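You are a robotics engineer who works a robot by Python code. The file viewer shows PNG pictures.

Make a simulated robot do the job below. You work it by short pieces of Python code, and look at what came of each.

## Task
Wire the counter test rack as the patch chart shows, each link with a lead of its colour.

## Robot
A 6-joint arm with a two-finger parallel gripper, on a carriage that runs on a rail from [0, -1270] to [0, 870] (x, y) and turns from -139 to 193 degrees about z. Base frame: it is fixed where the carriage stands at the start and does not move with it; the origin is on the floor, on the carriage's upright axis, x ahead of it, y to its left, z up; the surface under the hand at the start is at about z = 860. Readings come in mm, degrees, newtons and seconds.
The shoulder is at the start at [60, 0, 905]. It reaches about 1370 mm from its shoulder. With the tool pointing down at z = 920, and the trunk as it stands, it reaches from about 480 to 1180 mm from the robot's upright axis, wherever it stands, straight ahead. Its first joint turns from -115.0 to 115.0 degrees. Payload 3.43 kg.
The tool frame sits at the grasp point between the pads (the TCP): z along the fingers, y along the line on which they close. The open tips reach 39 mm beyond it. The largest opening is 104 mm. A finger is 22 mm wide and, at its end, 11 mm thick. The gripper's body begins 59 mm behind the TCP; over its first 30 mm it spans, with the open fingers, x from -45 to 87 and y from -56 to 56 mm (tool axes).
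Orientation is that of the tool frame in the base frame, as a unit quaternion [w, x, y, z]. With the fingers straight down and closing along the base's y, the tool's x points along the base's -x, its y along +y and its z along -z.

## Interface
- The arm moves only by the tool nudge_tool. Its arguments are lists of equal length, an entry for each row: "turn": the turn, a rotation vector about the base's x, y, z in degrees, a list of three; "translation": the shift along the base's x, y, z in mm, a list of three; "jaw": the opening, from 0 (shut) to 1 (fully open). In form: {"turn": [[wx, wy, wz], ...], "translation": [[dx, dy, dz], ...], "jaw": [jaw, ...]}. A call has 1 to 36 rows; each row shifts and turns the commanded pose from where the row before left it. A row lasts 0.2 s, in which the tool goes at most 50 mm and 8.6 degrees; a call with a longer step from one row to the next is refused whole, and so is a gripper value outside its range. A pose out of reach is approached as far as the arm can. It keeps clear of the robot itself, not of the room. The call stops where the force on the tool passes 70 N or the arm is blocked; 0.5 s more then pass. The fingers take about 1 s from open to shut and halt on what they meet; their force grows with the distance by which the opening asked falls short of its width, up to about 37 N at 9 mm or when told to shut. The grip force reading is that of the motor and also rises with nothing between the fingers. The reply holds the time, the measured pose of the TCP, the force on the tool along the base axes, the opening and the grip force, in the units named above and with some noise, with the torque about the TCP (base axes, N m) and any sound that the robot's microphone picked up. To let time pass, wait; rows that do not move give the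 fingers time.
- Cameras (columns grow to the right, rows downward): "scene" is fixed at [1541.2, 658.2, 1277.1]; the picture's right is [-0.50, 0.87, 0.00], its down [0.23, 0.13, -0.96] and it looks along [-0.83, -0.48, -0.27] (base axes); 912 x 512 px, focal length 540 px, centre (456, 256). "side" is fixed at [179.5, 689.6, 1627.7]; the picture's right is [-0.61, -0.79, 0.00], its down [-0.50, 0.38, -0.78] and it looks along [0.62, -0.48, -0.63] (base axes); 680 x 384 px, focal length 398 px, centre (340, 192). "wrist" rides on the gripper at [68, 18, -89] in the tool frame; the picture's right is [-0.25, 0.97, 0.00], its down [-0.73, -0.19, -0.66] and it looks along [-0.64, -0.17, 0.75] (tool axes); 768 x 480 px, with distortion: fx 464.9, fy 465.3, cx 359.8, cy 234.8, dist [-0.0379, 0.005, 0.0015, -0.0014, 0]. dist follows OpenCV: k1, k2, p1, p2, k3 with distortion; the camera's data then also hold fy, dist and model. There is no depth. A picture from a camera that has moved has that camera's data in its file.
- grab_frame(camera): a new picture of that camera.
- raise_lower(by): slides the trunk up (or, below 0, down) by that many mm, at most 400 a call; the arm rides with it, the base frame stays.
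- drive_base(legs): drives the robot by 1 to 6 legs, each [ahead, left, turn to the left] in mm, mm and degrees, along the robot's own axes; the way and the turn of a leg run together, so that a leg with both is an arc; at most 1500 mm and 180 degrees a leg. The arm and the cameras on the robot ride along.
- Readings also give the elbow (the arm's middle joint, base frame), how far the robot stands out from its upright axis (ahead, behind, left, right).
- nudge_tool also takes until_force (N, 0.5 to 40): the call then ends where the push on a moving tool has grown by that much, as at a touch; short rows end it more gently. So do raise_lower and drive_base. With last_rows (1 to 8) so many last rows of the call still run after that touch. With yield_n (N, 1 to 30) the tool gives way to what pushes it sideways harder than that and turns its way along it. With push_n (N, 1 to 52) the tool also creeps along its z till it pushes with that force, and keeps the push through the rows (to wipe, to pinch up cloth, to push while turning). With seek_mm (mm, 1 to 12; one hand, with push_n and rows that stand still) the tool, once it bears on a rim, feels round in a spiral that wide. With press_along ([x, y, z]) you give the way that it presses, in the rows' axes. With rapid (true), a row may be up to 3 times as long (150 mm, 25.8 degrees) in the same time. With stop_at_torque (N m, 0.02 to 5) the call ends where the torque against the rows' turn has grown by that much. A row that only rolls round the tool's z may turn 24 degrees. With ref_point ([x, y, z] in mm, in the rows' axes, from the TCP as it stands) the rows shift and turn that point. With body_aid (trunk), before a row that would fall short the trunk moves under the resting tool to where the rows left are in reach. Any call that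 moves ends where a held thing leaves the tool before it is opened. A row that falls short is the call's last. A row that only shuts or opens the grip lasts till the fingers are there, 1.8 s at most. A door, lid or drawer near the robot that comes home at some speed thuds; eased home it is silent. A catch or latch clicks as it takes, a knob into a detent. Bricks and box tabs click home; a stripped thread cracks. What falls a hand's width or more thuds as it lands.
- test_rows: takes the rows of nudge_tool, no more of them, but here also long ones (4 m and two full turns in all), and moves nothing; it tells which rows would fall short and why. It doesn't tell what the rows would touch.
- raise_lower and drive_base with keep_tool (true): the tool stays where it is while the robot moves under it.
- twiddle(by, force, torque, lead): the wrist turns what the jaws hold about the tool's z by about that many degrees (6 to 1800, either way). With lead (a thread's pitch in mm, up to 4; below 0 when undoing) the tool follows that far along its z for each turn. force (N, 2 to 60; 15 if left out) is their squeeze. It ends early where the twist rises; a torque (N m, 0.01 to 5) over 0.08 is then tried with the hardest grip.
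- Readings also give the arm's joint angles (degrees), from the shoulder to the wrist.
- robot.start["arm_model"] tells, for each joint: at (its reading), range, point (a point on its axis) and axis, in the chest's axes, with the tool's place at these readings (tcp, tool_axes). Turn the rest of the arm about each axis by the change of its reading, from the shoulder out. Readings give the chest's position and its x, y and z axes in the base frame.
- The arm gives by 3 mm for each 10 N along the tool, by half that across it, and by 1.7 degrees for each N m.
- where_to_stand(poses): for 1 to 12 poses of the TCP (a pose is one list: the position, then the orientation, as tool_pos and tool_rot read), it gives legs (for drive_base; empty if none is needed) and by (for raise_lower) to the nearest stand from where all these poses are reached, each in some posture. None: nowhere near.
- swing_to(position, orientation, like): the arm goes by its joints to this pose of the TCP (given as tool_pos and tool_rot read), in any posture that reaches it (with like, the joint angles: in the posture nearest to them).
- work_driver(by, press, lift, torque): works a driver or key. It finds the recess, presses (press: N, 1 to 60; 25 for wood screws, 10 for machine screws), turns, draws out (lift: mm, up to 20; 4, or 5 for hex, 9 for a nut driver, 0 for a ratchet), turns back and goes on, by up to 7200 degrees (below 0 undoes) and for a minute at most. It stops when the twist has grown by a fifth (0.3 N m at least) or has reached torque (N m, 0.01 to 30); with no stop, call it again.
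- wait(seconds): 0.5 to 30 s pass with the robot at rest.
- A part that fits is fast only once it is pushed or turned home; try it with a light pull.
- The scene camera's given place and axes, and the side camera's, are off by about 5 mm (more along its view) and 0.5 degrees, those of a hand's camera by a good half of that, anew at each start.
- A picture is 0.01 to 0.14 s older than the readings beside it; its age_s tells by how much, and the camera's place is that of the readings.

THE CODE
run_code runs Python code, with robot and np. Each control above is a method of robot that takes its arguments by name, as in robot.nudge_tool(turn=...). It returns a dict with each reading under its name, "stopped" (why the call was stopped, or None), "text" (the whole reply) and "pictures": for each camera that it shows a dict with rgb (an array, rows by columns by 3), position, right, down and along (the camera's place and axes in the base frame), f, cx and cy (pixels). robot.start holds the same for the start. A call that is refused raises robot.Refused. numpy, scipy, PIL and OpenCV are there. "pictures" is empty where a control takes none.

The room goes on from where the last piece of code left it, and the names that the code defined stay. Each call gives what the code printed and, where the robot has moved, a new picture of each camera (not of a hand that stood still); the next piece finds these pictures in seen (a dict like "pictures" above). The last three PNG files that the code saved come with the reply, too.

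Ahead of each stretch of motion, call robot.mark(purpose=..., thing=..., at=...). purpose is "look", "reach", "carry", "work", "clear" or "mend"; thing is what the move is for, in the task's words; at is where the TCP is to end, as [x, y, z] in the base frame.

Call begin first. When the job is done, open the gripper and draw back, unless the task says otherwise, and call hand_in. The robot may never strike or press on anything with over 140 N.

Request:
begin()

```text
The code runs in /workdir/runs/start0.
time: 0.0
tool_pos: [966.2, 206.7, 1334.9]
tool_rot: [0.0, 0.0, 1.0, 0.0]
wrist_force: [0.7, 0.4, -0.1]
moment: [0.03, -0.01, 0.0]
grip_width: 104.0
grip_force: 0.1
joint angles: [-12.8, 41.9, 0.0, 33.4, 0.0, 104.7, 12.8]
elbow: [541.6, 110.1, 1387.5]
trunk travel left (down, up): [-520.0, 470.0]
robot x, y, heading: [-3.4, 0.4, 0.1]
stands out: [1021.0, 275.0, 1100.0, 1500.0]
chest position: [0.3, 0.6, 903.5]
chest axes: [[1.0, 0.0, 0.0], [0.0, 1.0, 0.0], [0.0, 0.0, 1.0]]
at 0 s; pictures: scene, wrist, side
```

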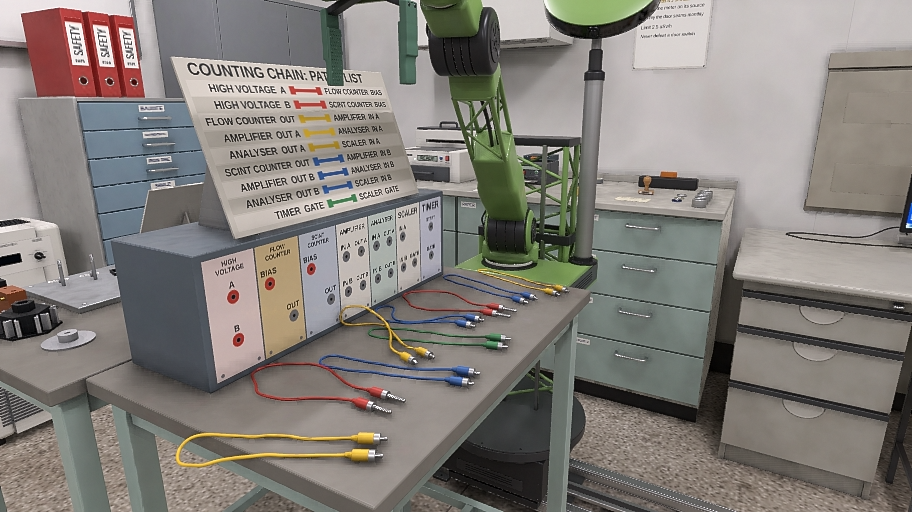

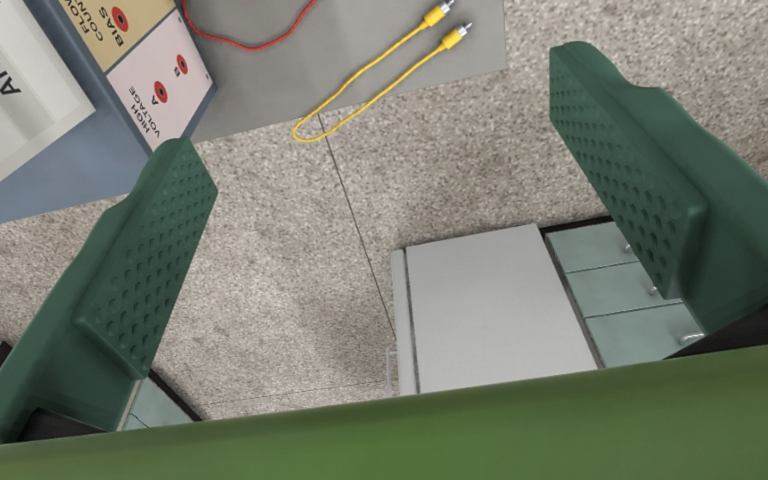

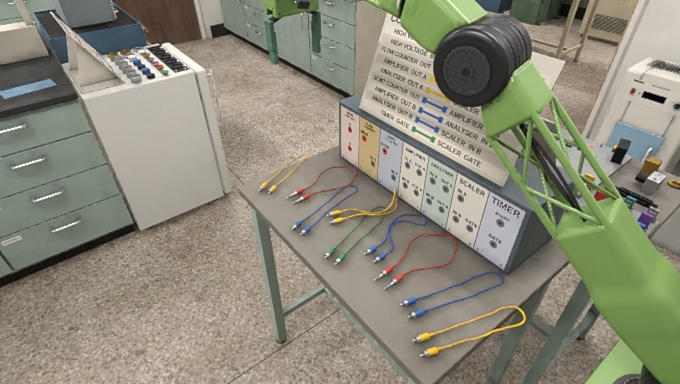

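```python
import numpy as np, cv2, os
from PIL import Image
print(robot.start.keys())
print(robot.start['arm_model'])
for k,p in robot.start['pictures'].items():
    print(k,{a:b for a,b in p.items() if a!='rgb'})
def crop(img,box,s,name):
    im=Image.fromarray(np.asarray(img).astype(np.uint8)).crop(box)
    im=im.resize((int(im.width*s),int(im.height*s)),Image.LANCZOS); im.save(name)
P0=robot.start['pictures']
crop(P0['scene']['rgb'],(160,40,460,260),4,'a.png')
crop(P0['scene']['rgb'],(190,180,460,400),5,'b.png')
crop(P0['side']['rgb'],(320,80,560,290),5,'c.png')
print(os.getcwd())
```

```text
dict_keys(['stopped', 'text', 'time', 'tool_pos', 'tool_rot', 'wrist_force', 'moment', 'grip_width', 'grip_force', 'joint angles', 'elbow', 'trunk travel left (down, up)', 'robot x, y, heading', 'stands out', 'chest position', 'chest axes', 'pictures', 'arm_model'])
{'at': [-12.81, 41.91, 0.0, 33.35, 0.0, 104.75, 12.81], 'range': [[-112.0, 112.0], [-18.0, 155.0], [0.0, 0.0], [2.0, 147.0], [-164.0, 164.0], [-115.0, 115.0], [-172.0, 172.0]], 'point': [[60.0, 0.0, -100.0], [60.0, 0.0, 0.0], [194.8, 30.7, 154.1], [543.1, 109.8, 482.5], [670.4, 138.8, 564.9], [965.3, 205.8, 644.5], [965.3, 205.8, 574.5]], 'axis': [[0.0, 0.0, -1.0], [-0.2217, 0.9751, 0.0], [0.0, 0.0, 0.0], [-0.2217, 0.9751, 0.0], [0.943, 0.2144, 0.2545], [-0.2217, 0.9751, -0.0001], [0.0, -0.0001, -1.0]], 'slides': [False, False, False, False, False, False, False], 'tcp': [965.3, 205.8, 430.0], 'tool_axes': [[-1.0, 0.0001, 0.0], [0.0001, 1.0, -0.0001], [0.0, -0.0001, -1.0]]}
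scene {'position': array([1541.2,  658.2, 1277.1]), 'right': array([-0.4976,  0.8674,  0.    ]), 'down': array([ 0.235 ,  0.1348, -0.9626]), 'along': array([-0.835 , -0.479 , -0.2709]), 'f': 540.2, 'cx': 456.0, 'cy': 256.0, 'age_s': 0.023}
wrist {'position': array([ 897. ,  222.5, 1423.8]), 'right': array([ 0.2523,  0.9677, -0.0014]), 'down': array([ 0.7294, -0.1892,  0.6575]), 'along': array([ 0.636 , -0.1669, -0.7535]), 'f': 464.9, 'cx': 359.8, 'cy': 234.8, 'fy': 465.3, 'dist': array([-0.0379,  0.005 ,  0.0015, -0.0014,  0.    ]), 'model': 'radial', 'age_s': 0.052}
side {'position': array([ 179.5,  689.6, 1627.7]), 'right': array([-0.6102, -0.7922,  0.    ]), 'down': array([-0.496 ,  0.382 , -0.7798]), 'along': array([ 0.6178, -0.4758, -0.6261]), 'f': 398.1, 'cx': 340.0, 'cy': 192.0, 'age_s': 0.037}
/workdir/runs/start0
at 0 s; pictures: a.png, b.png, c.png
```

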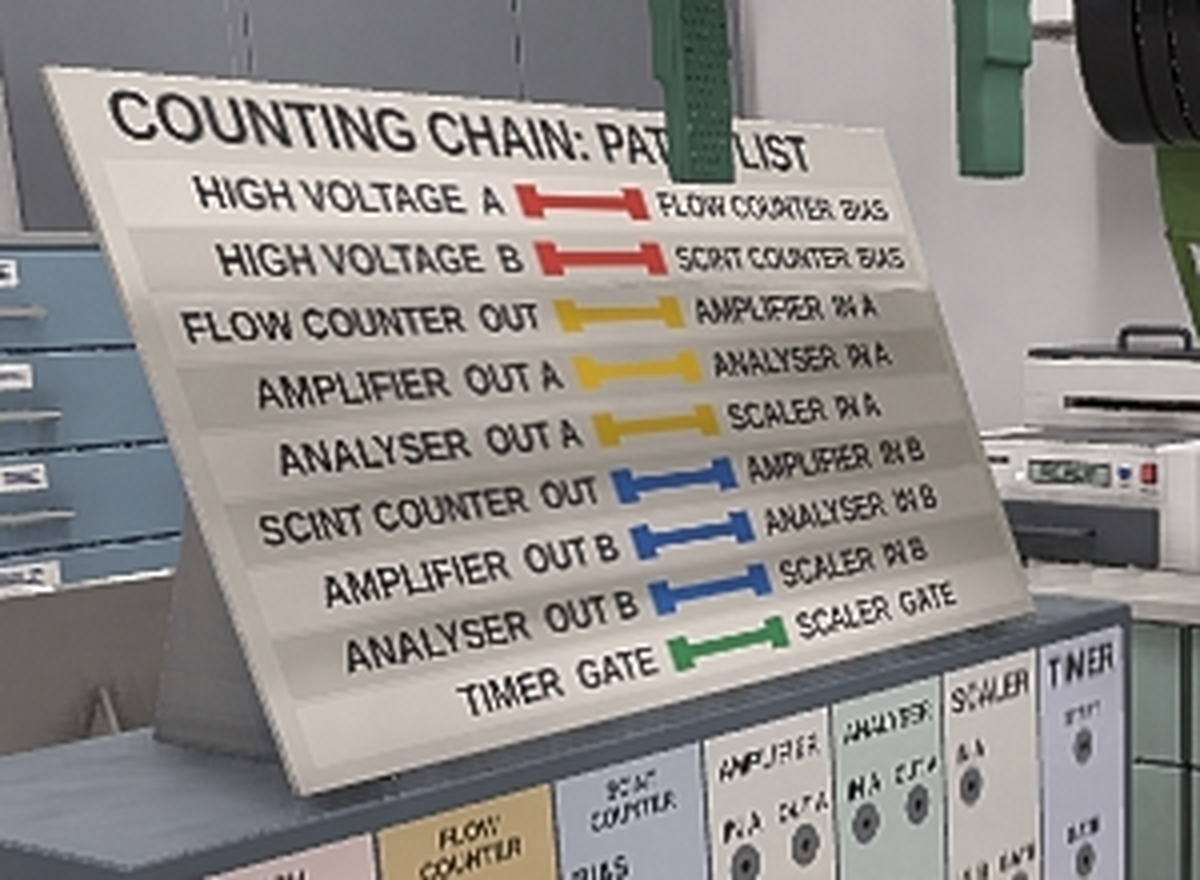

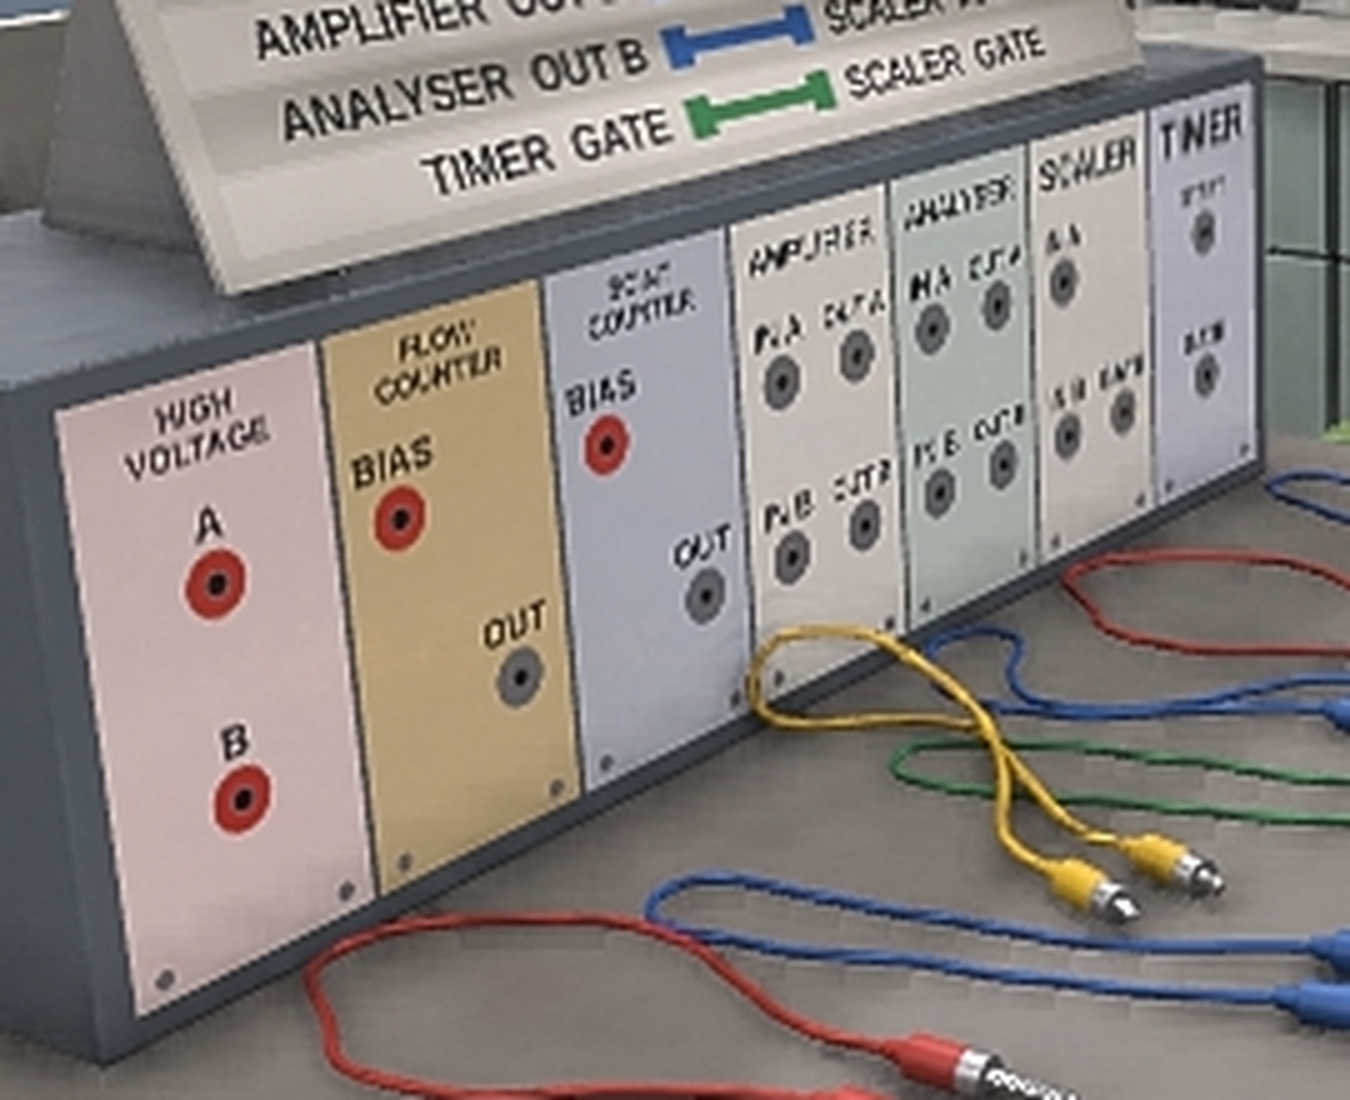

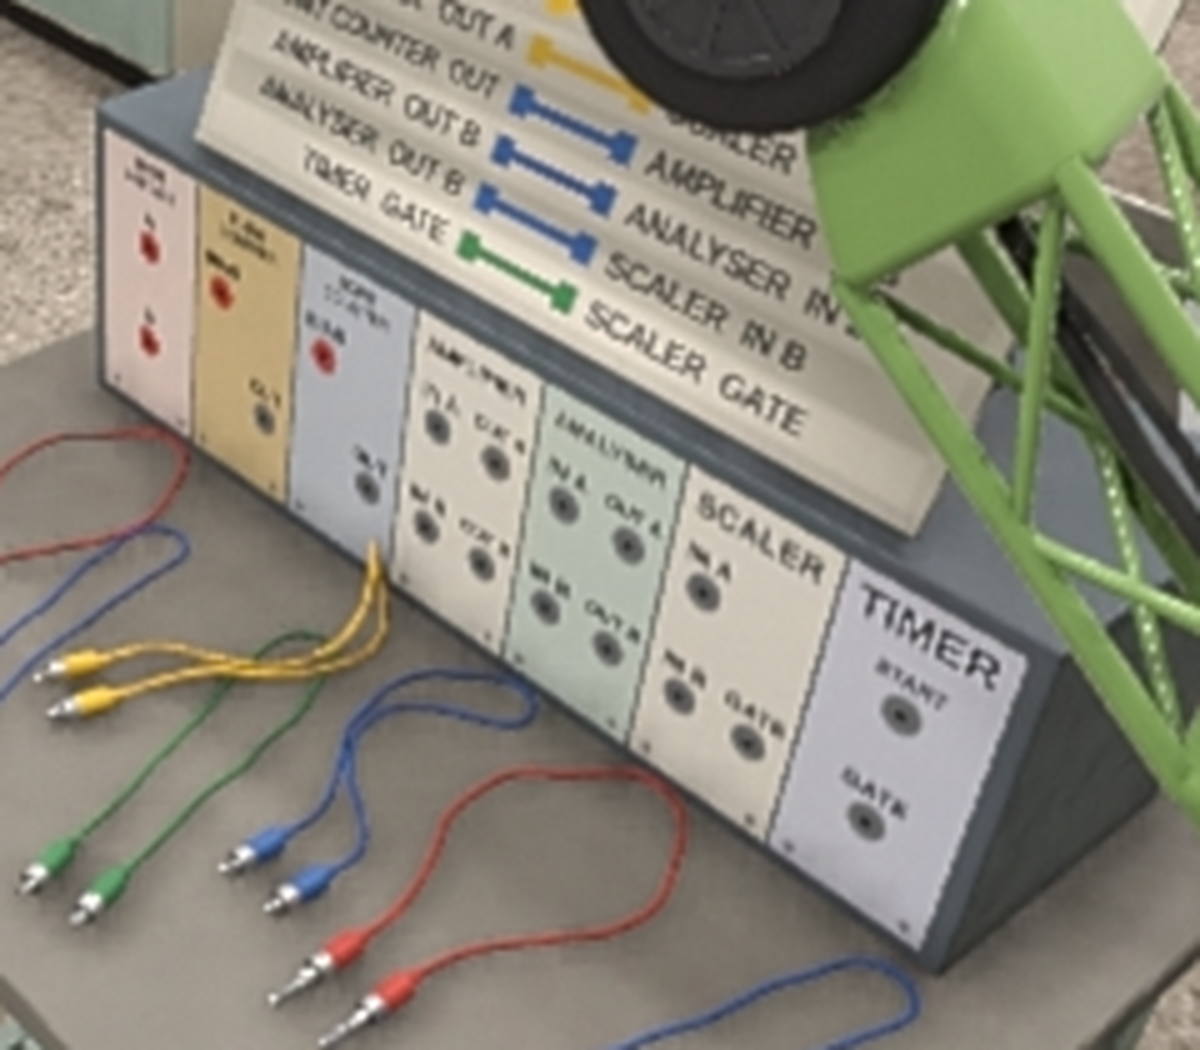

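```python
def avg(cam,n=8):
    fs=[robot.grab_frame(camera=cam) for _ in range(n)]
    ps=[f['pictures'][cam] for f in fs]
    p=dict(ps[-1]); p['rgb']=np.mean([q['rgb'].astype(float) for q in ps],0)
    return p
r=robot.grab_frame(camera='scene'); print(r.keys()); print(r['text'])
S0=avg('scene'); D0=avg('side'); W0=avg('wrist')
crop(S0['rgb'],(160,330,500,500),4,'a.png')
crop(S0['rgb'],(330,255,600,400),5,'b.png')
crop(D0['rgb'],(230,140,550,384),4,'c.png')
```

```text
dict_keys(['stopped', 'text', 'taken', 'pictures'])
taken
at 0 s; pictures: a.png, b.png, c.png
```

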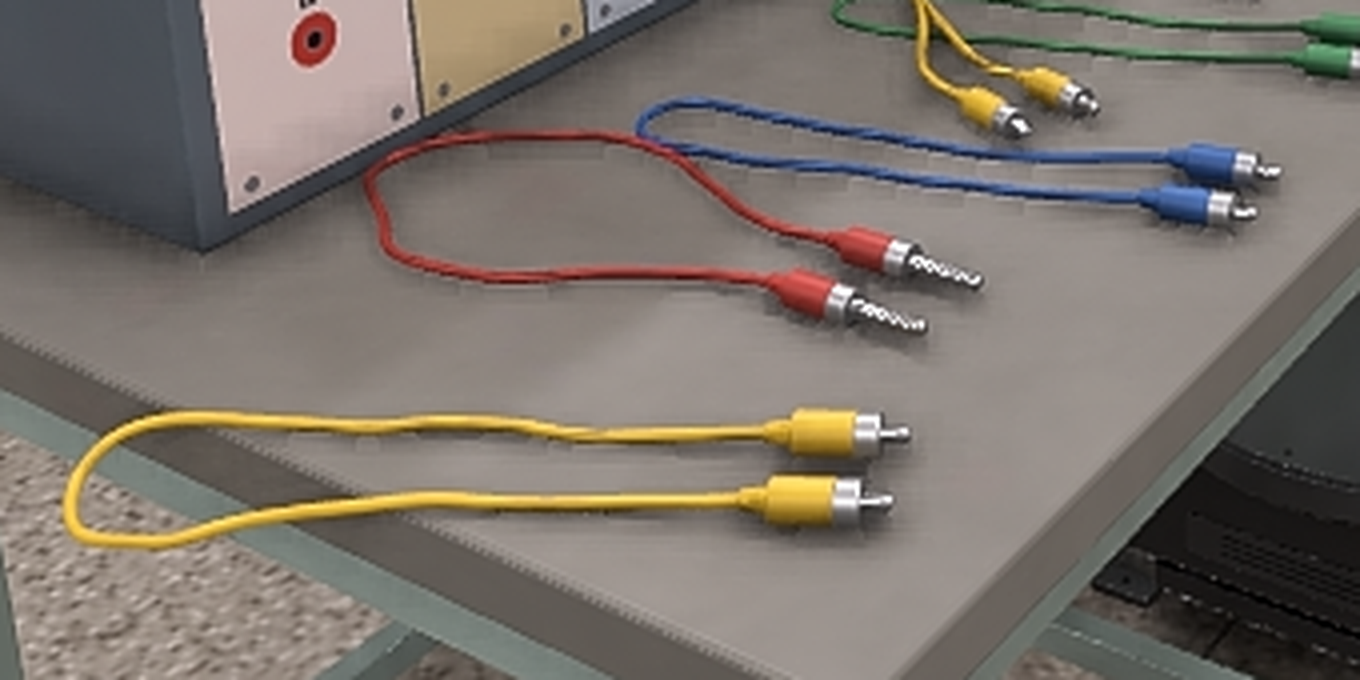

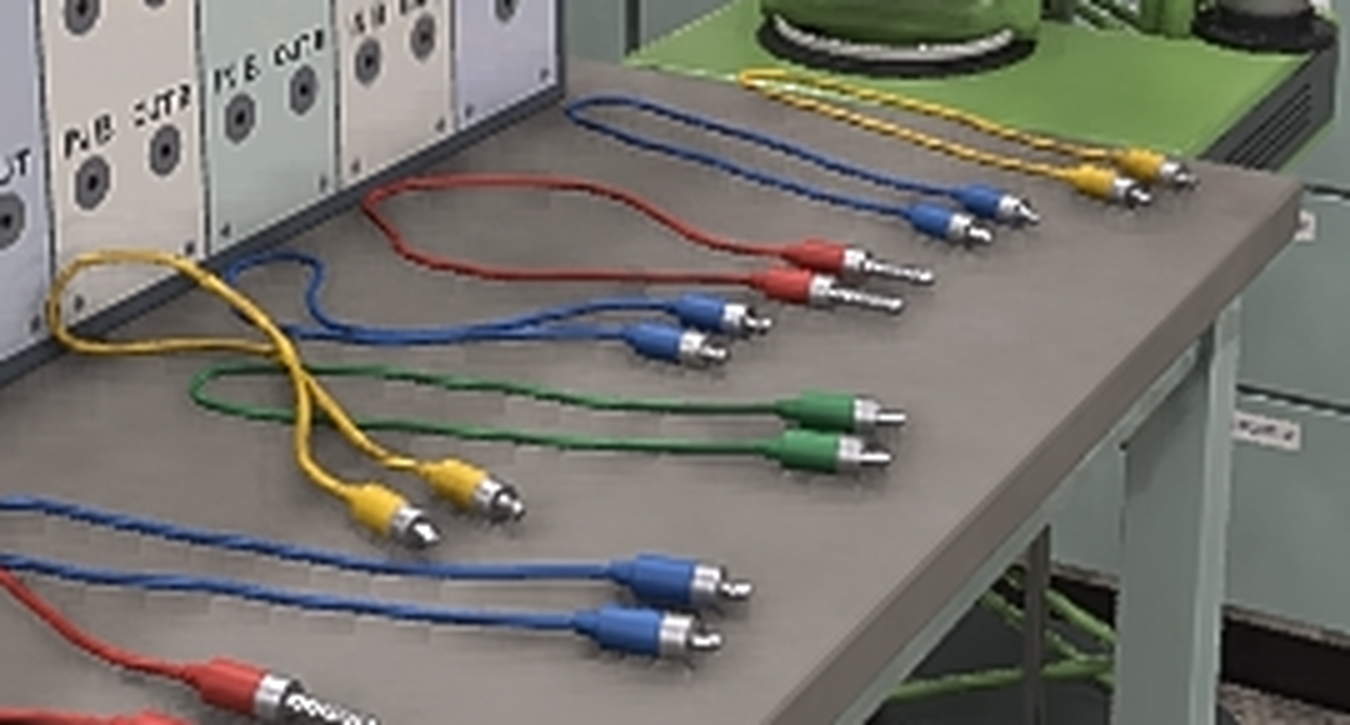

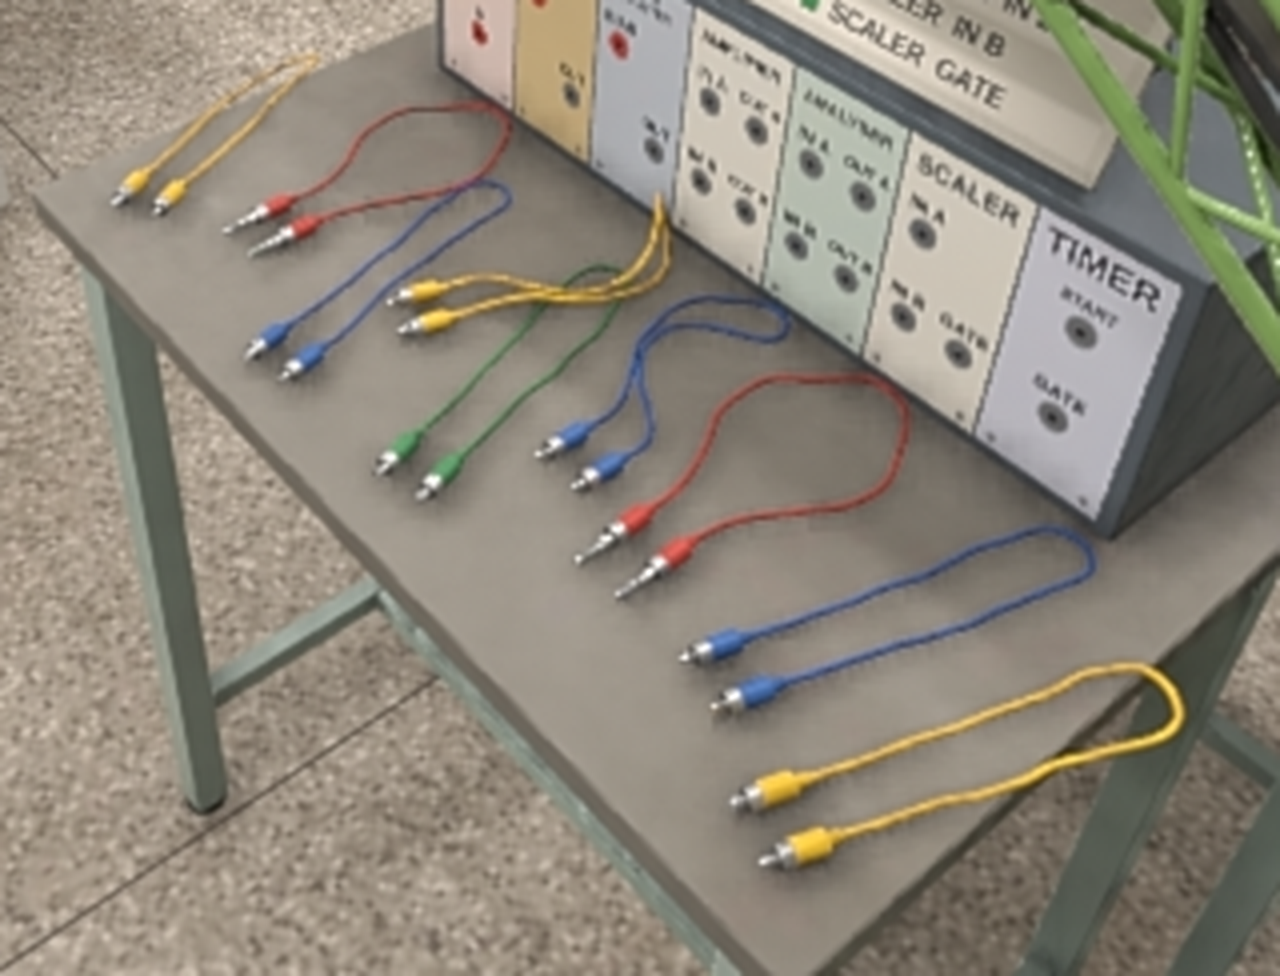

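```python
from scipy.spatial.transform import Rotation as Rot
from scipy.optimize import least_squares
np.set_printoptions(precision=2,suppress=True,linewidth=160)
def camR(p):
    M=np.array([p['right'],p['down'],p['along']],float)
    u,s,vt=np.linalg.svd(M); return u@vt
def Kof(p): return np.array([[p['f'],0,p['cx']],[0,p.get('fy',p['f']),p['cy']],[0,0,1.]])
def proj(p,X):
    X=np.asarray(X,float); sh=X.shape; X=X.reshape(-1,3)
    c=(X-p['position'])@camR(p).T
    x=c[:,0]/c[:,2]; y=c[:,1]/c[:,2]
    if 'dist' in p:
        k1,k2,p1,p2,k3=p['dist']; r2=x*x+y*y; rad=1+k1*r2+k2*r2**2+k3*r2**3
        x,y=x*rad+2*p1*x*y+p2*(r2+2*x*x), y*rad+p1*(r2+2*y*y)+2*p2*x*y
    return np.stack([p['f']*x+p['cx'],p.get('fy',p['f'])*y+p['cy']],-1).reshape(sh[:-1]+(2,))
def ray(p,uv):
    uv=np.asarray(uv,float)
    if 'dist' in p:
        x,y=cv2.undistortPoints(uv.reshape(1,1,2),Kof(p),np.asarray(p['dist'],float)).ravel()
    else: x,y=(uv[0]-p['cx'])/p['f'],(uv[1]-p['cy'])/p['f']
    d=np.array([x,y,1.])@camR(p); return d/np.linalg.norm(d)
def tri(obs):
    A=np.zeros((3,3));b=np.zeros(3)
    for p,uv in obs:
        d=ray(p,uv);M=np.eye(3)-np.outer(d,d);A+=M;b+=M@p['position']
    X=np.linalg.solve(A,b)
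    return X,[float(np.linalg.norm(proj(p,X)-uv).round(2)) for p,uv in obs]
def onplane(p,uv,P,n):
    d=ray(p,uv); n=np.asarray(n,float); t=(np.asarray(P,float)-p['position'])@n/(d@n); return p['position']+t*d
def onz(p,uv,z): return onplane(p,uv,[0,0,z],[0,0,1])
# sockets: pixel in crops
sb={'HVA':(216,584),'HVB':(242,799),'FB':(400,518),'FO':(520,677),'SB':(606,445),'SO':(705,595),'AIA':(781,382),'AOA':(857,355),'AIB':(791,557),'AOB':(865,525),'NIA':(932,329),'NOA':(997,305),'NIB':(939,493),'NOB':(1003,464),'CIA':(1063,282),'CIB':(1068,436),'CG':(1123,411),'TS':(1204,232),'TG':(1206,375)}
sc={'HVA':(150,246),'HVB':(149,341),'FB':(221,292),'FO':(264,418),'SB':(323,355),'SO':(367,487),'AIA':(437,426),'AOA':(496,463),'AIB':(427,526),'AOB':(482,563),'NIA':(564,505),'NOA':(628,546),'NIB':(545,607),'NOB':(607,648),'CIA':(703,592),'CIB':(679,695),'CG':(747,741),'TS':(901,715),'TG':(866,820)}
sockS={k:np.array(v)/5+[190,180]-0.5 for k,v in sb.items()}
sockD={k:np.array(v)/5+[320,80]-0.5 for k,v in sc.items()}
SK={}
for k in sb:
    X,e=tri([(S0,sockS[k]),(D0,sockD[k])]); SK[k]=X; print(k,X,e)
def cS(u,v): return np.array([u,v])/5+[190,180]-0.5
def cD(u,v): return np.array([u,v])/5+[320,80]-0.5
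for nm,a,b in [('pan TL',(56,410),(104,128)),('pan BL',(135,1018),(106,381)),('pan TR',(1254,83),(1027,656)),('pan BR',(1255,460),(920,949)),('chart BL',(226,295),(195,140)),('chart BR',(1143,70),(915,536))]:
    print(nm,*tri([(S0,cS(*a)),(D0,cD(*b))]))
# plugs: body centre & tip
def aS(u,v): return np.array([u,v])/4+[160,330]-0.5
def bS(u,v): return np.array([u,v])/5+[330,255]-0.5
def dD(u,v): return np.array([u,v])/4+[230,140]-0.5
pl={'Y1a':(aS(800,501),aS(892,502),dD(135,182),dD(112,205)),
'Y1b':(aS(823,433),aS(910,434),dD(173,192),dD(153,214)),
'R1a':(aS(805,294),aS(928,326),dD(277,207),dD(223,233)),
'R1b':(aS(866,249),aS(984,282),dD(302,227),dD(248,252)),
'B1a':(aS(1185,205),aS(1256,212),dD(272,336),dD(246,359)),
'B1b':(aS(1211,163),aS(1280,172),dD(310,356),dD(279,378)),
'Y2a':(bS(378,510),bS(436,541),dD(425,290),dD(388,303)),
'Y2b':(bS(460,485),bS(525,512),dD(438,320),dD(400,331)),
'G1a':(bS(812,450),bS(890,458),dD(404,446),dD(378,474)),
'G1b':(bS(828,411),bS(905,418),dD(446,469),dD(418,498)),
'B2a':(bS(660,342),bS(729,354),dD(573,436),dD(535,456)),
'B2b':(bS(703,312),bS(772,324),dD(608,467),dD(572,488)),
'R2a':(bS(788,286),bS(902,305),dD(634,520),dD(576,563)),
'R2b':(bS(822,258),bS(934,277),dD(677,552),dD(616,597)),
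'B3a':(bS(933,222),bS(992,238),dD(725,644),dD(680,659)),
'B3b':(bS(983,202),bS(1040,217),dD(761,691),dD(712,707)),
'Y3a':(bS(1096,183),bS(1152,198),dD(781,787),dD(731,802)),
'Y3b':(bS(1143,166),bS(1197,181),dD(812,845),dD(760,862))}
PL={}
for k,(a,b,c,d) in pl.items():
    X,e=tri([(S0,a),(D0,c)]);T,e2=tri([(S0,b),(D0,d)]); PL[k]=(X,T)
    print(k,X,T,e,e2,'len',np.linalg.norm(T-X).round(1),'yaw',np.degrees(np.arctan2(*(T-X)[[1,0]])).round(1))
```

```text
HVA [1042.42  -14.13  995.5 ] [2.02, 0.96]
HVB [1041.83  -14.44  924.74] [2.05, 0.96]
FB [971.97 -13.65 995.77] [2.06, 1.09]
FO [927.45 -14.35 925.53] [1.61, 0.89]
SB [880.06 -13.67 996.43] [1.61, 0.97]
SO [835.25 -14.49 926.16] [1.42, 0.89]
AIA [787.34 -14.2  996.81] [1.45, 1.0]
AOA [742.6  -14.16 997.04] [1.36, 0.99]
AIB [786.25 -15.38 926.23] [1.22, 0.82]
AOB [742.34 -14.89 926.7 ] [1.06, 0.75]
NIA [694.38 -14.83 996.85] [1.2, 0.93]
NOA [650.41 -14.43 997.29] [1.26, 1.04]
NIB [694.46 -14.65 926.54] [1.11, 0.85]
NOB [650.21 -14.57 927.25] [1.02, 0.82]
CIA [602.5  -14.62 997.53] [1.05, 0.92]
CIB [602.   -14.93 927.49] [0.77, 0.66]
CG [558.36 -14.89 927.89] [0.81, 0.73]
TS [488.02 -14.7  998.21] [0.78, 0.8]
TG [487.69 -15.07 928.25] [0.6, 0.6]
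pan TL [1087.9   -12.26 1061.04] [2.91, 1.29]
pan BL [1086.98  -14.15  870.59] [2.64, 1.15]
pan TR [ 444.48  -13.92 1063.95] [0.26, 0.29]
pan BR [442.43 -16.28 873.72] [0.25, 0.25]
chart BL [1016.95  -27.11 1076.93] [2.91, 1.45]
chart BR [ 515.19  -29.92 1078.33] [0.51, 0.52]
Y1a [1107.87  276.45  865.39] [1094.7   302.75  865.07] [1.93, 0.75] [3.24, 1.27] len 29.4 yaw 116.6
Y1b [1077.49  260.24  866.01] [1063.98  285.15  865.63] [1.42, 0.58] [1.93, 0.81] len 28.3 yaw 118.5
R1a [1015.42  203.55  865.08] [1011.67  254.36  866.41] [2.7, 1.25] [2.33, 1.07] len 51.0 yaw 94.2
R1b [981.26 203.58 866.57] [978.96 253.69 867.63] [2.11, 1.03] [1.19, 0.58] len 50.2 yaw 92.6
B1a [893.12 287.82 866.6 ] [884.57 314.29 866.73] [1.35, 0.74] [1.45, 0.8] len 27.8 yaw 107.9
B1b [859.12 279.45 867.41] [853.65 307.92 868.2 ] [0.73, 0.42] [0.97, 0.56] len 29.0 yaw 100.9
Y2a [866.14 174.59 867.63] [872.7  202.56 866.  ] [1.49, 0.87] [1.66, 0.96] len 28.8 yaw 76.8
Y2b [835.28 186.75 867.19] [841.42 216.04 867.63] [1.19, 0.72] [0.62, 0.38] len 29.9 yaw 78.2
G1a [751.79 279.02 868.82] [743.23 305.54 868.24] [0.5, 0.34] [0.7, 0.49] len 27.9 yaw 107.9
G1b [719.63 269.72 869.05] [711.68 297.34 868.96] [0.51, 0.36] [0.89, 0.65] len 28.7 yaw 106.1
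B2a [693.13 185.55 868.12] [694.04 216.68 869.7 ] [0.96, 0.71] [1.24, 0.93] len 31.2 yaw 88.3
B2b [659.05 186.01 868.67] [658.94 216.59 869.9 ] [0.91, 0.71] [0.86, 0.67] len 30.6 yaw 90.2
R2a [617.12 202.65 868.68] [613.93 252.39 869.02] [0.85, 0.71] [1.1, 0.92] len 49.8 yaw 93.7
R2b [582.43 200.46 869.4 ] [580.42 251.17 869.63] [0.46, 0.4] [0.86, 0.75] len 50.8 yaw 92.3
B3a [518.79 223.7  868.77] [526.08 253.18 870.07] [0.84, 0.8] [0.29, 0.27] len 30.4 yaw 76.1
B3b [484.11 231.67 869.22] [492.71 261.61 870.61] [0.37, 0.37] [0.21, 0.21] len 31.2 yaw 74.0
Y3a [436.73 266.68 869.85] [445.91 295.39 871.23] [0.33, 0.36] [0.09, 0.09] len 30.2 yaw 72.3
Y3b [404.76 277.87 870.04] [414.16 306.32 870.84] [0.52, 0.58] [0.36, 0.41] len 30.0 yaw 71.7
at 0 s; pictures: none, as the robot has not moved
```

```python
print('chart TL',onplane(S0,(172,57),[1017,0,0],[1,0,0]),'TR',onplane(S0,(381,72),[515,0,0],[1,0,0]))
print('table corners',onz(S0,(380,510),858),onz(S0,(87,379),858),onz(S0,(590,292),862),onz(D0,dD(35,198),858),onz(D0,dD(800,976),862))
print('Y1 loop',tri([(S0,aS(72,510)),(D0,dD(315,58))]))
print('Y3 loop',tri([(S0,bS(742,78)),(D0,dD(1172,688))]))
AM=robot.start['arm_model']
JP=np.array(AM['point']);JA=np.array(AM['axis']);J0=np.array(AM['at']);JR=np.array(AM['range'])
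def fk(q,chest=np.array([0,0,903.5])):
    R=np.eye(3);t=np.zeros(3);pts=[]
    for i in range(7):
        pts.append(R@JP[i]+t+chest)
        if np.linalg.norm(JA[i])<.5: continue
        Ri=Rot.from_rotvec(JA[i]/np.linalg.norm(JA[i])*np.radians(q[i]-J0[i])).as_matrix()
        t=R@(JP[i]-Ri@JP[i])+t; R=R@Ri
    return R@np.array(AM['tcp'])+t+chest, R@np.array(AM['tool_axes']).T, np.array(pts)
IDX=[0,1,3,4,5,6]
def ik(p,R,chest,q0=None):
    q0=np.array(J0 if q0 is None else q0,float)
    def f(x):
        q=np.zeros(7);q[IDX]=x;pp,RR,_=fk(q,chest)
        return np.r_[pp-p,300*Rot.from_matrix(RR@R.T).as_rotvec()]
    s=least_squares(f,np.clip(q0[IDX],JR[IDX,0]+.01,JR[IDX,1]-.01),bounds=(JR[IDX,0],JR[IDX,1]))
    q=np.zeros(7);q[IDX]=s.x;return q,np.linalg.norm(s.fun)
Zv=np.array([0,0,1.])
def Rplug(yaw,t):
    d=np.array([np.cos(np.radians(yaw)),np.sin(np.radians(yaw)),0]);c,s=np.cos(np.radians(t)),np.sin(np.radians(t))
    z=-c*Zv+s*d; x=-c*d-s*Zv; return np.array([x,np.cross(z,x),z]).T
for by,bz in [(0,903.5),(200,903.5),(350,903.5),(500,903.5)]:
    ch=np.array([0,by,bz]);print('base',by,bz)
    for k in ['Y1a','R1a','Y2a','B2a','B3b','Y3b']:
        X,T=PL[k];yaw=np.degrees(np.arctan2(*(T-X)[[1,0]]));R=Rplug(yaw,23)
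        q,e=ik(X-37*R[:,2],R,ch,[0,40,0,80,0,50,-80]);pts=fk(q,ch)[2]
        print(k,q.round(0),round(e,1),'elbow',pts[3].round(0),'wrist',pts[5].round(0))
    for k in ['HVA','NIB','TG']:
        R=Rplug(-90,23);q,e=ik(SK[k]+[0,18,0]-37*R[:,2],R,ch,[0,40,0,80,0,50,80]);pts=fk(q,ch)[2]
        print(k,q.round(0),round(e,1),'elbow',pts[3].round(0),'wrist',pts[5].round(0))
crop(S0['rgb'],(300,0,680,330),3,'a.png')
crop(W0['rgb'],(0,0,768,480),2,'b.png')
crop(D0['rgb'],(240,0,680,300),3,'c.png')
```

```text
chart TL [1017.   -123.95 1343.59] TR [ 515.   -124.66 1346.21]
table corners [1162.09  346.77  858.  ] [1163.59 -231.86  858.  ] [373.24 342.48 862.  ] [1144.41  346.81  858.  ] [364.59 330.01 862.  ]
Y1 loop (array([1199.37,   48.07,  839.29]), [0.21, 0.07])
Y3 loop (array([348.77,  41.18, 860.31]), [0.65, 0.76])
base 0 903.5
Y1a [ -10.   66.    0.   36.   22.   86. -110.] 0.0 elbow [ 699.  110. 1144.] wrist [1152.  189. 1097.]
R1a [  -6.   50.    0.   73.   27.   59. -103.] 0.0 elbow [ 615.   61. 1311.] wrist [1023.  106. 1097.]
Y2a [  -6.   38.    0.  103.   37.   38. -100.] 0.0 elbow [ 515.   46. 1422.] wrist [ 844.   79. 1099.]
B2a [  -8.   29.    0.  123.   46.   33. -120.] 0.0 elbow [ 434.   52. 1483.] wrist [ 690.   87. 1100.]
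B3b [ -19.   19.    0.  147.   88.   19. -141.] 5.3 elbow [ 317.   89. 1539.] wrist [ 463.  139. 1103.]
Y3b [ -31.   16.    0.  147.   75.   15. -115.] 45.9 elbow [ 267.  122. 1552.] wrist [ 418.  212. 1124.]
HVA [ -6.  47.   0.  62. -24.  74. 103.] 0.0 elbow [ 596.   56. 1337.] wrist [1042.  102. 1227.]
NIB [ -9.  25.   0. 119. -34.  44. 125.] 0.0 elbow [ 394.   54. 1506.] wrist [ 694.  102. 1158.]
TG [-13.  14.   0. 142. -40.  36. 138.] 0.0 elbow [ 266.   49. 1562.] wrist [ 488.  101. 1160.]
base 200 903.5
Y1a [   1.   63.    0.   42.   20.   86. -121.] 0.0 elbow [ 696.  193. 1175.] wrist [1152.  189. 1097.]
R1a [   6.   50.    0.   74.   26.   63. -113.] 0.0 elbow [ 615.  145. 1312.] wrist [1023.  106. 1097.]
Y2a [   9.   38.    0.  102.   34.   44. -111.] 0.0 elbow [ 515.  130. 1420.] wrist [ 844.   79. 1099.]
B2a [  10.   29.    0.  122.   38.   39. -131.] 0.0 elbow [ 434.  133. 1481.] wrist [ 690.   87. 1100.]
B3b [   9.   19.    0.  147.   61.   26. -141.] 19.0 elbow [ 321.  159. 1542.] wrist [ 479.  135. 1108.]
Y3b [   2.   14.    0.  147.   46.   29. -118.] 83.5 elbow [ 274.  193. 1561.] wrist [ 466.  187. 1141.]
HVA [  6.  47.   0.  62. -24.  70.  93.] 0.0 elbow [ 596.  147. 1338.] wrist [1042.  102. 1227.]
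NIB [  9.  25.   0. 119. -39.  38. 113.] 0.0 elbow [ 394.  148. 1507.] wrist [ 694.  102. 1158.]
TG [ 13.  14.   0. 142. -53.  29. 125.] 0.0 elbow [ 266.  152. 1562.] wrist [ 488.  101. 1160.]
base 350 903.5
Y1a [   8.   65.    0.   38.   19.   91. -127.] 0.0 elbow [ 698.  256. 1153.] wrist [1152.  189. 1097.]
R1a [  14.   52.    0.   68.   23.   69. -119.] 0.0 elbow [ 616.  209. 1290.] wrist [1023.  106. 1097.]
Y2a [  19.   40.    0.   97.   30.   50. -117.] 0.0 elbow [ 513.  193. 1402.] wrist [ 844.   79. 1099.]
B2a [  23.   32.    0.  117.   31.   45. -136.] 0.0 elbow [ 431.  195. 1467.] wrist [ 690.   87. 1100.]
B3b [  28.   21.    0.  144.   50.   30. -149.] 0.0 elbow [ 312.  215. 1533.] wrist [ 457.  137. 1101.]
Y3b [  27.   17.    0.  147.   42.   33. -139.] 54.9 elbow [ 275.  240. 1551.] wrist [ 431.  161. 1123.]
HVA [ 14.  50.   0.  56. -24.  70.  83.] 0.0 elbow [ 602.  213. 1311.] wrist [1042.  102. 1227.]
NIB [ 21.  28.   0. 114. -39.  36. 100.] 0.0 elbow [ 397.  218. 1493.] wrist [ 694.  102. 1158.]
TG [ 30.  17.   0. 136. -55.  24. 110.] 0.0 elbow [ 273.  226. 1550.] wrist [ 488.  101. 1160.]
base 500 903.5
Y1a [  16.   74.    0.   17.   17.  105. -130.] 0.0 elbow [ 709.  315. 1053.] wrist [1152.  189. 1097.]
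R1a [  22.   57.    0.   58.   21.   77. -123.] 0.0 elbow [ 617.  272. 1244.] wrist [1023.  106. 1097.]
Y2a [  28.   44.    0.   87.   26.   58. -121.] 0.0 elbow [ 512.  257. 1367.] wrist [ 844.   79. 1099.]
B2a [  33.   36.    0.  107.   25.   52. -139.] 0.0 elbow [ 427.  260. 1438.] wrist [ 690.   87. 1100.]
B3b [  42.   24.    0.  134.   35.   37. -148.] 0.0 elbow [ 302.  279. 1512.] wrist [ 457.  137. 1101.]
Y3b [  45.   20.    0.  145.   41.   32. -155.] 0.0 elbow [ 260.  299. 1535.] wrist [ 374.  185. 1102.]
HVA [ 22.  56.   0.  43. -22.  74.  73.] 0.0 elbow [ 614.  275. 1250.] wrist [1042.  102. 1227.]
NIB [ 32.  32.   0. 106. -35.  35.  86.] 0.0 elbow [ 402.  285. 1465.] wrist [ 694.  102. 1158.]
TG [ 43.  22.   0. 126. -48.  23.  90.] 0.0 elbow [ 281.  294. 1526.] wrist [ 488.  101. 1160.]
at 0 s; pictures: a.png, b.png, c.png
```

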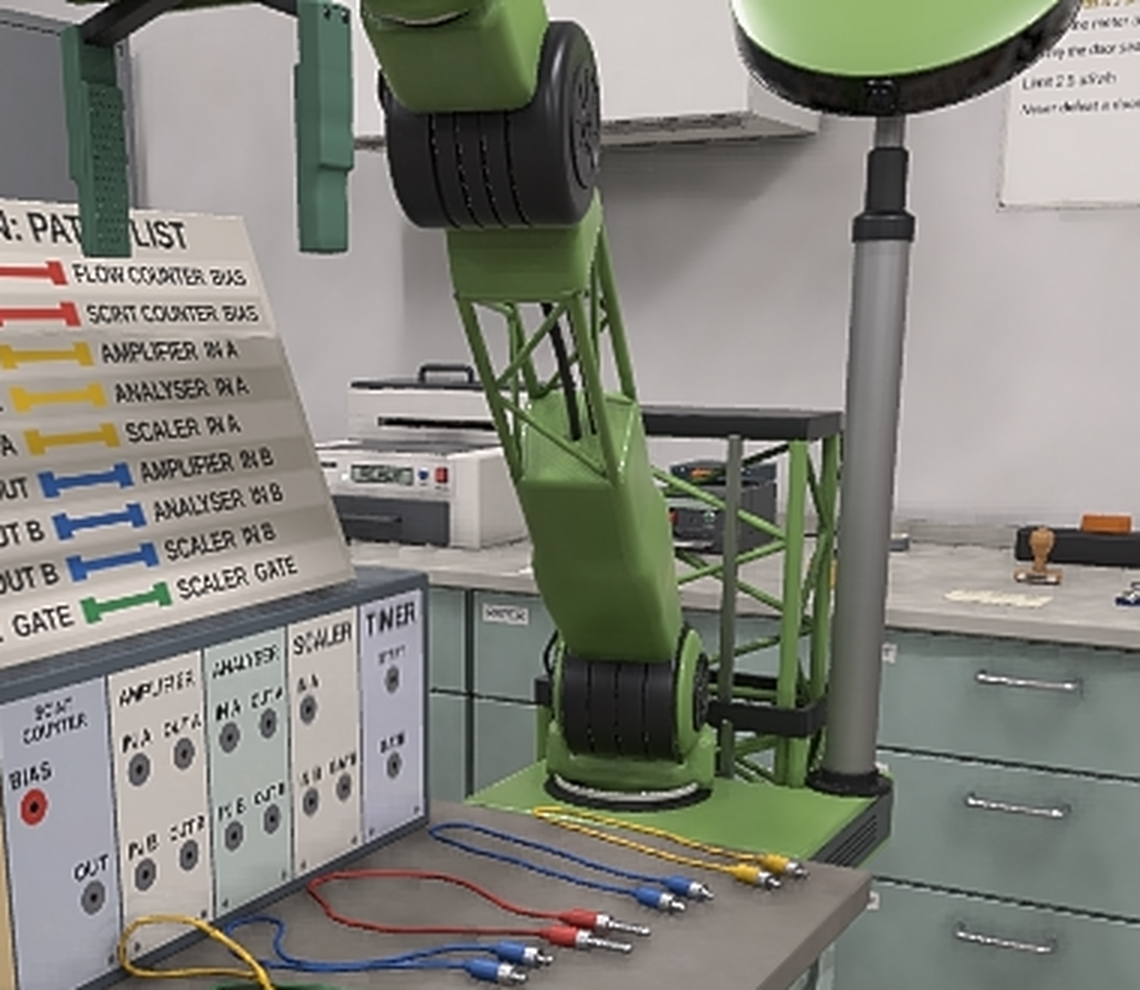

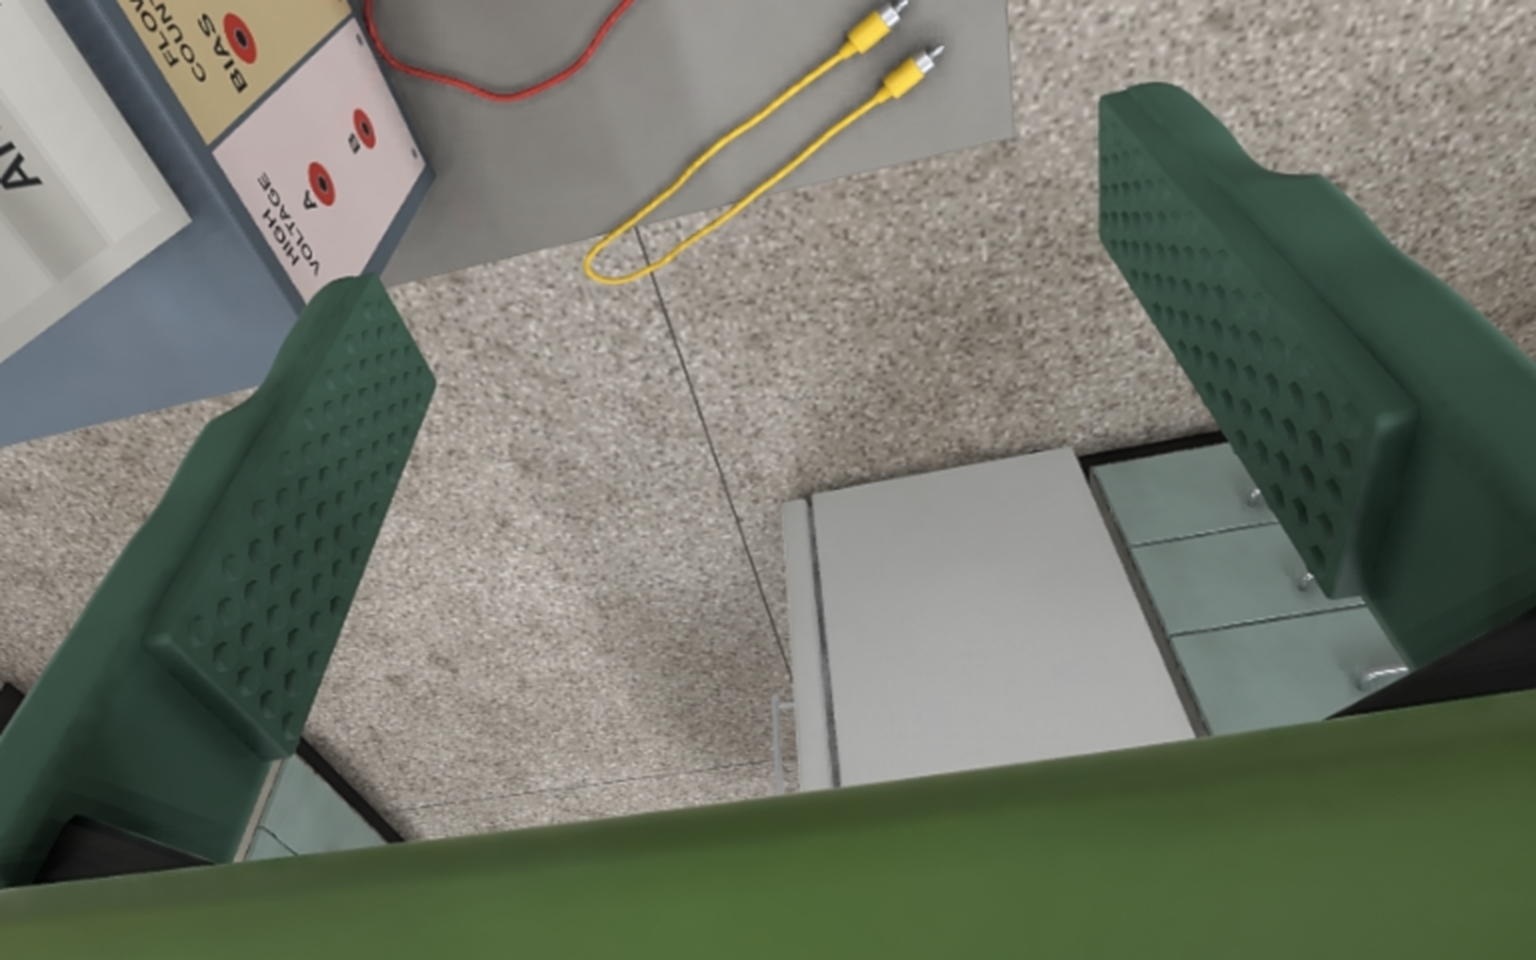

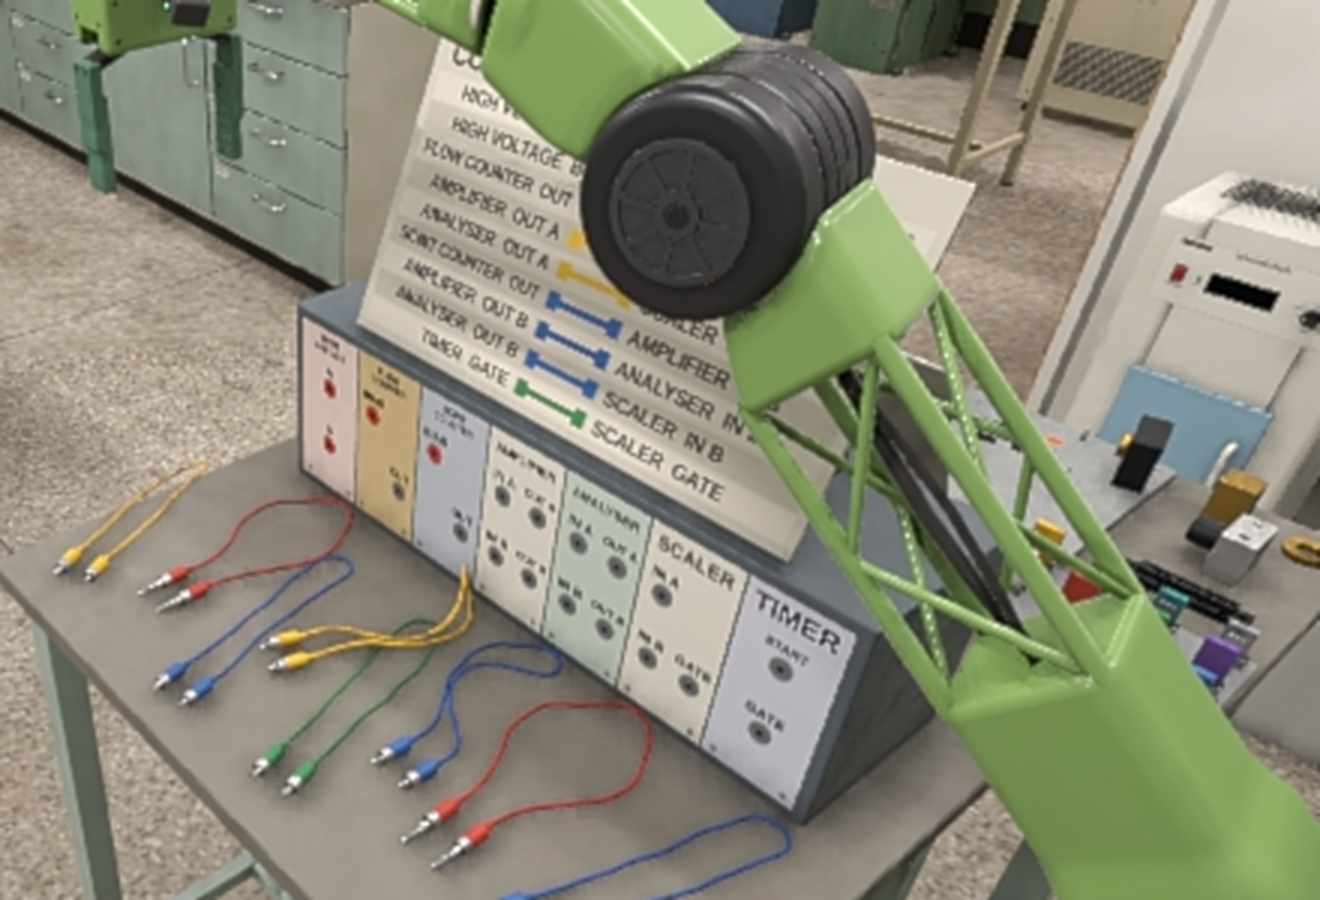

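```python
def quatR(q): return Rot.from_quat([q[1],q[2],q[3],q[0]]).as_matrix()
ws=[robot.grab_frame(camera='wrist')['pictures']['wrist'] for _ in range(6)]
for w in ws: print(w['position'],np.round(w['along'],4).tolist(),w['age_s'])
R0=quatR(robot.start['tool_rot']);p0=np.array(robot.start['tool_pos'])
w=robot.start['pictures']['wrist']
print('mount',R0.T@(w['position']-p0)); print(np.round(camR(w)@R0,4).tolist())
for y in(-52,52):
    for x in (11,-11):
        print(x,y,2*(proj(w,p0+R0@[x,y,39])+.5), 2*(proj(w,p0+R0@[x,y,-39])+.5))
for k in ['HVA','HVB','FB']: print(k,2*(proj(w,SK[k])+.5))
for k in ['Y1a','Y1b']: print(k,2*(proj(w,PL[k][0])+.5),2*(proj(w,PL[k][1])+.5))
crop(W0['rgb'],(140,110,260,230),7,'a.png')
crop(W0['rgb'],(520,20,640,140),7,'b.png')
crop(W0['rgb'],(400,0,490,70),10,'c.png')
```

```text
[ 897.   222.5 1423.8] [0.636, -0.1669, -0.7535] 0.052
[ 897.   222.5 1423.8] [0.636, -0.1669, -0.7535] 0.052
[ 897.   222.5 1423.8] [0.636, -0.1669, -0.7535] 0.052
[ 897.   222.5 1423.8] [0.636, -0.1669, -0.7535] 0.052
[ 897.   222.5 1423.8] [0.636, -0.1669, -0.7535] 0.052
[ 897.   222.5 1423.8] [0.636, -0.1669, -0.7535] 0.052
mount [ 69.2  15.8 -88.9]
[[-0.2523, 0.9677, 0.0014], [-0.7293, -0.1892, -0.6575], [-0.6359, -0.1669, 0.7535]]
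11 -52 [396.15 286.54] [176.67 711.45]
-11 -52 [456.4  396.03] [302.92 826.07]
11 52 [1079.73  121.28] [1381.08  508.43]
-11 52 [1081.64  259.25] [1331.3   679.59]
HVA [331.88 205.78]
HVB [371.95 148.47]
FB [253.28  64.3 ]
Y1a [899.53  93.32] [941.41  59.83]
Y1b [864.44  49.05] [904.33  13.5 ]
at 0 s; pictures: a.png, b.png, c.png
```

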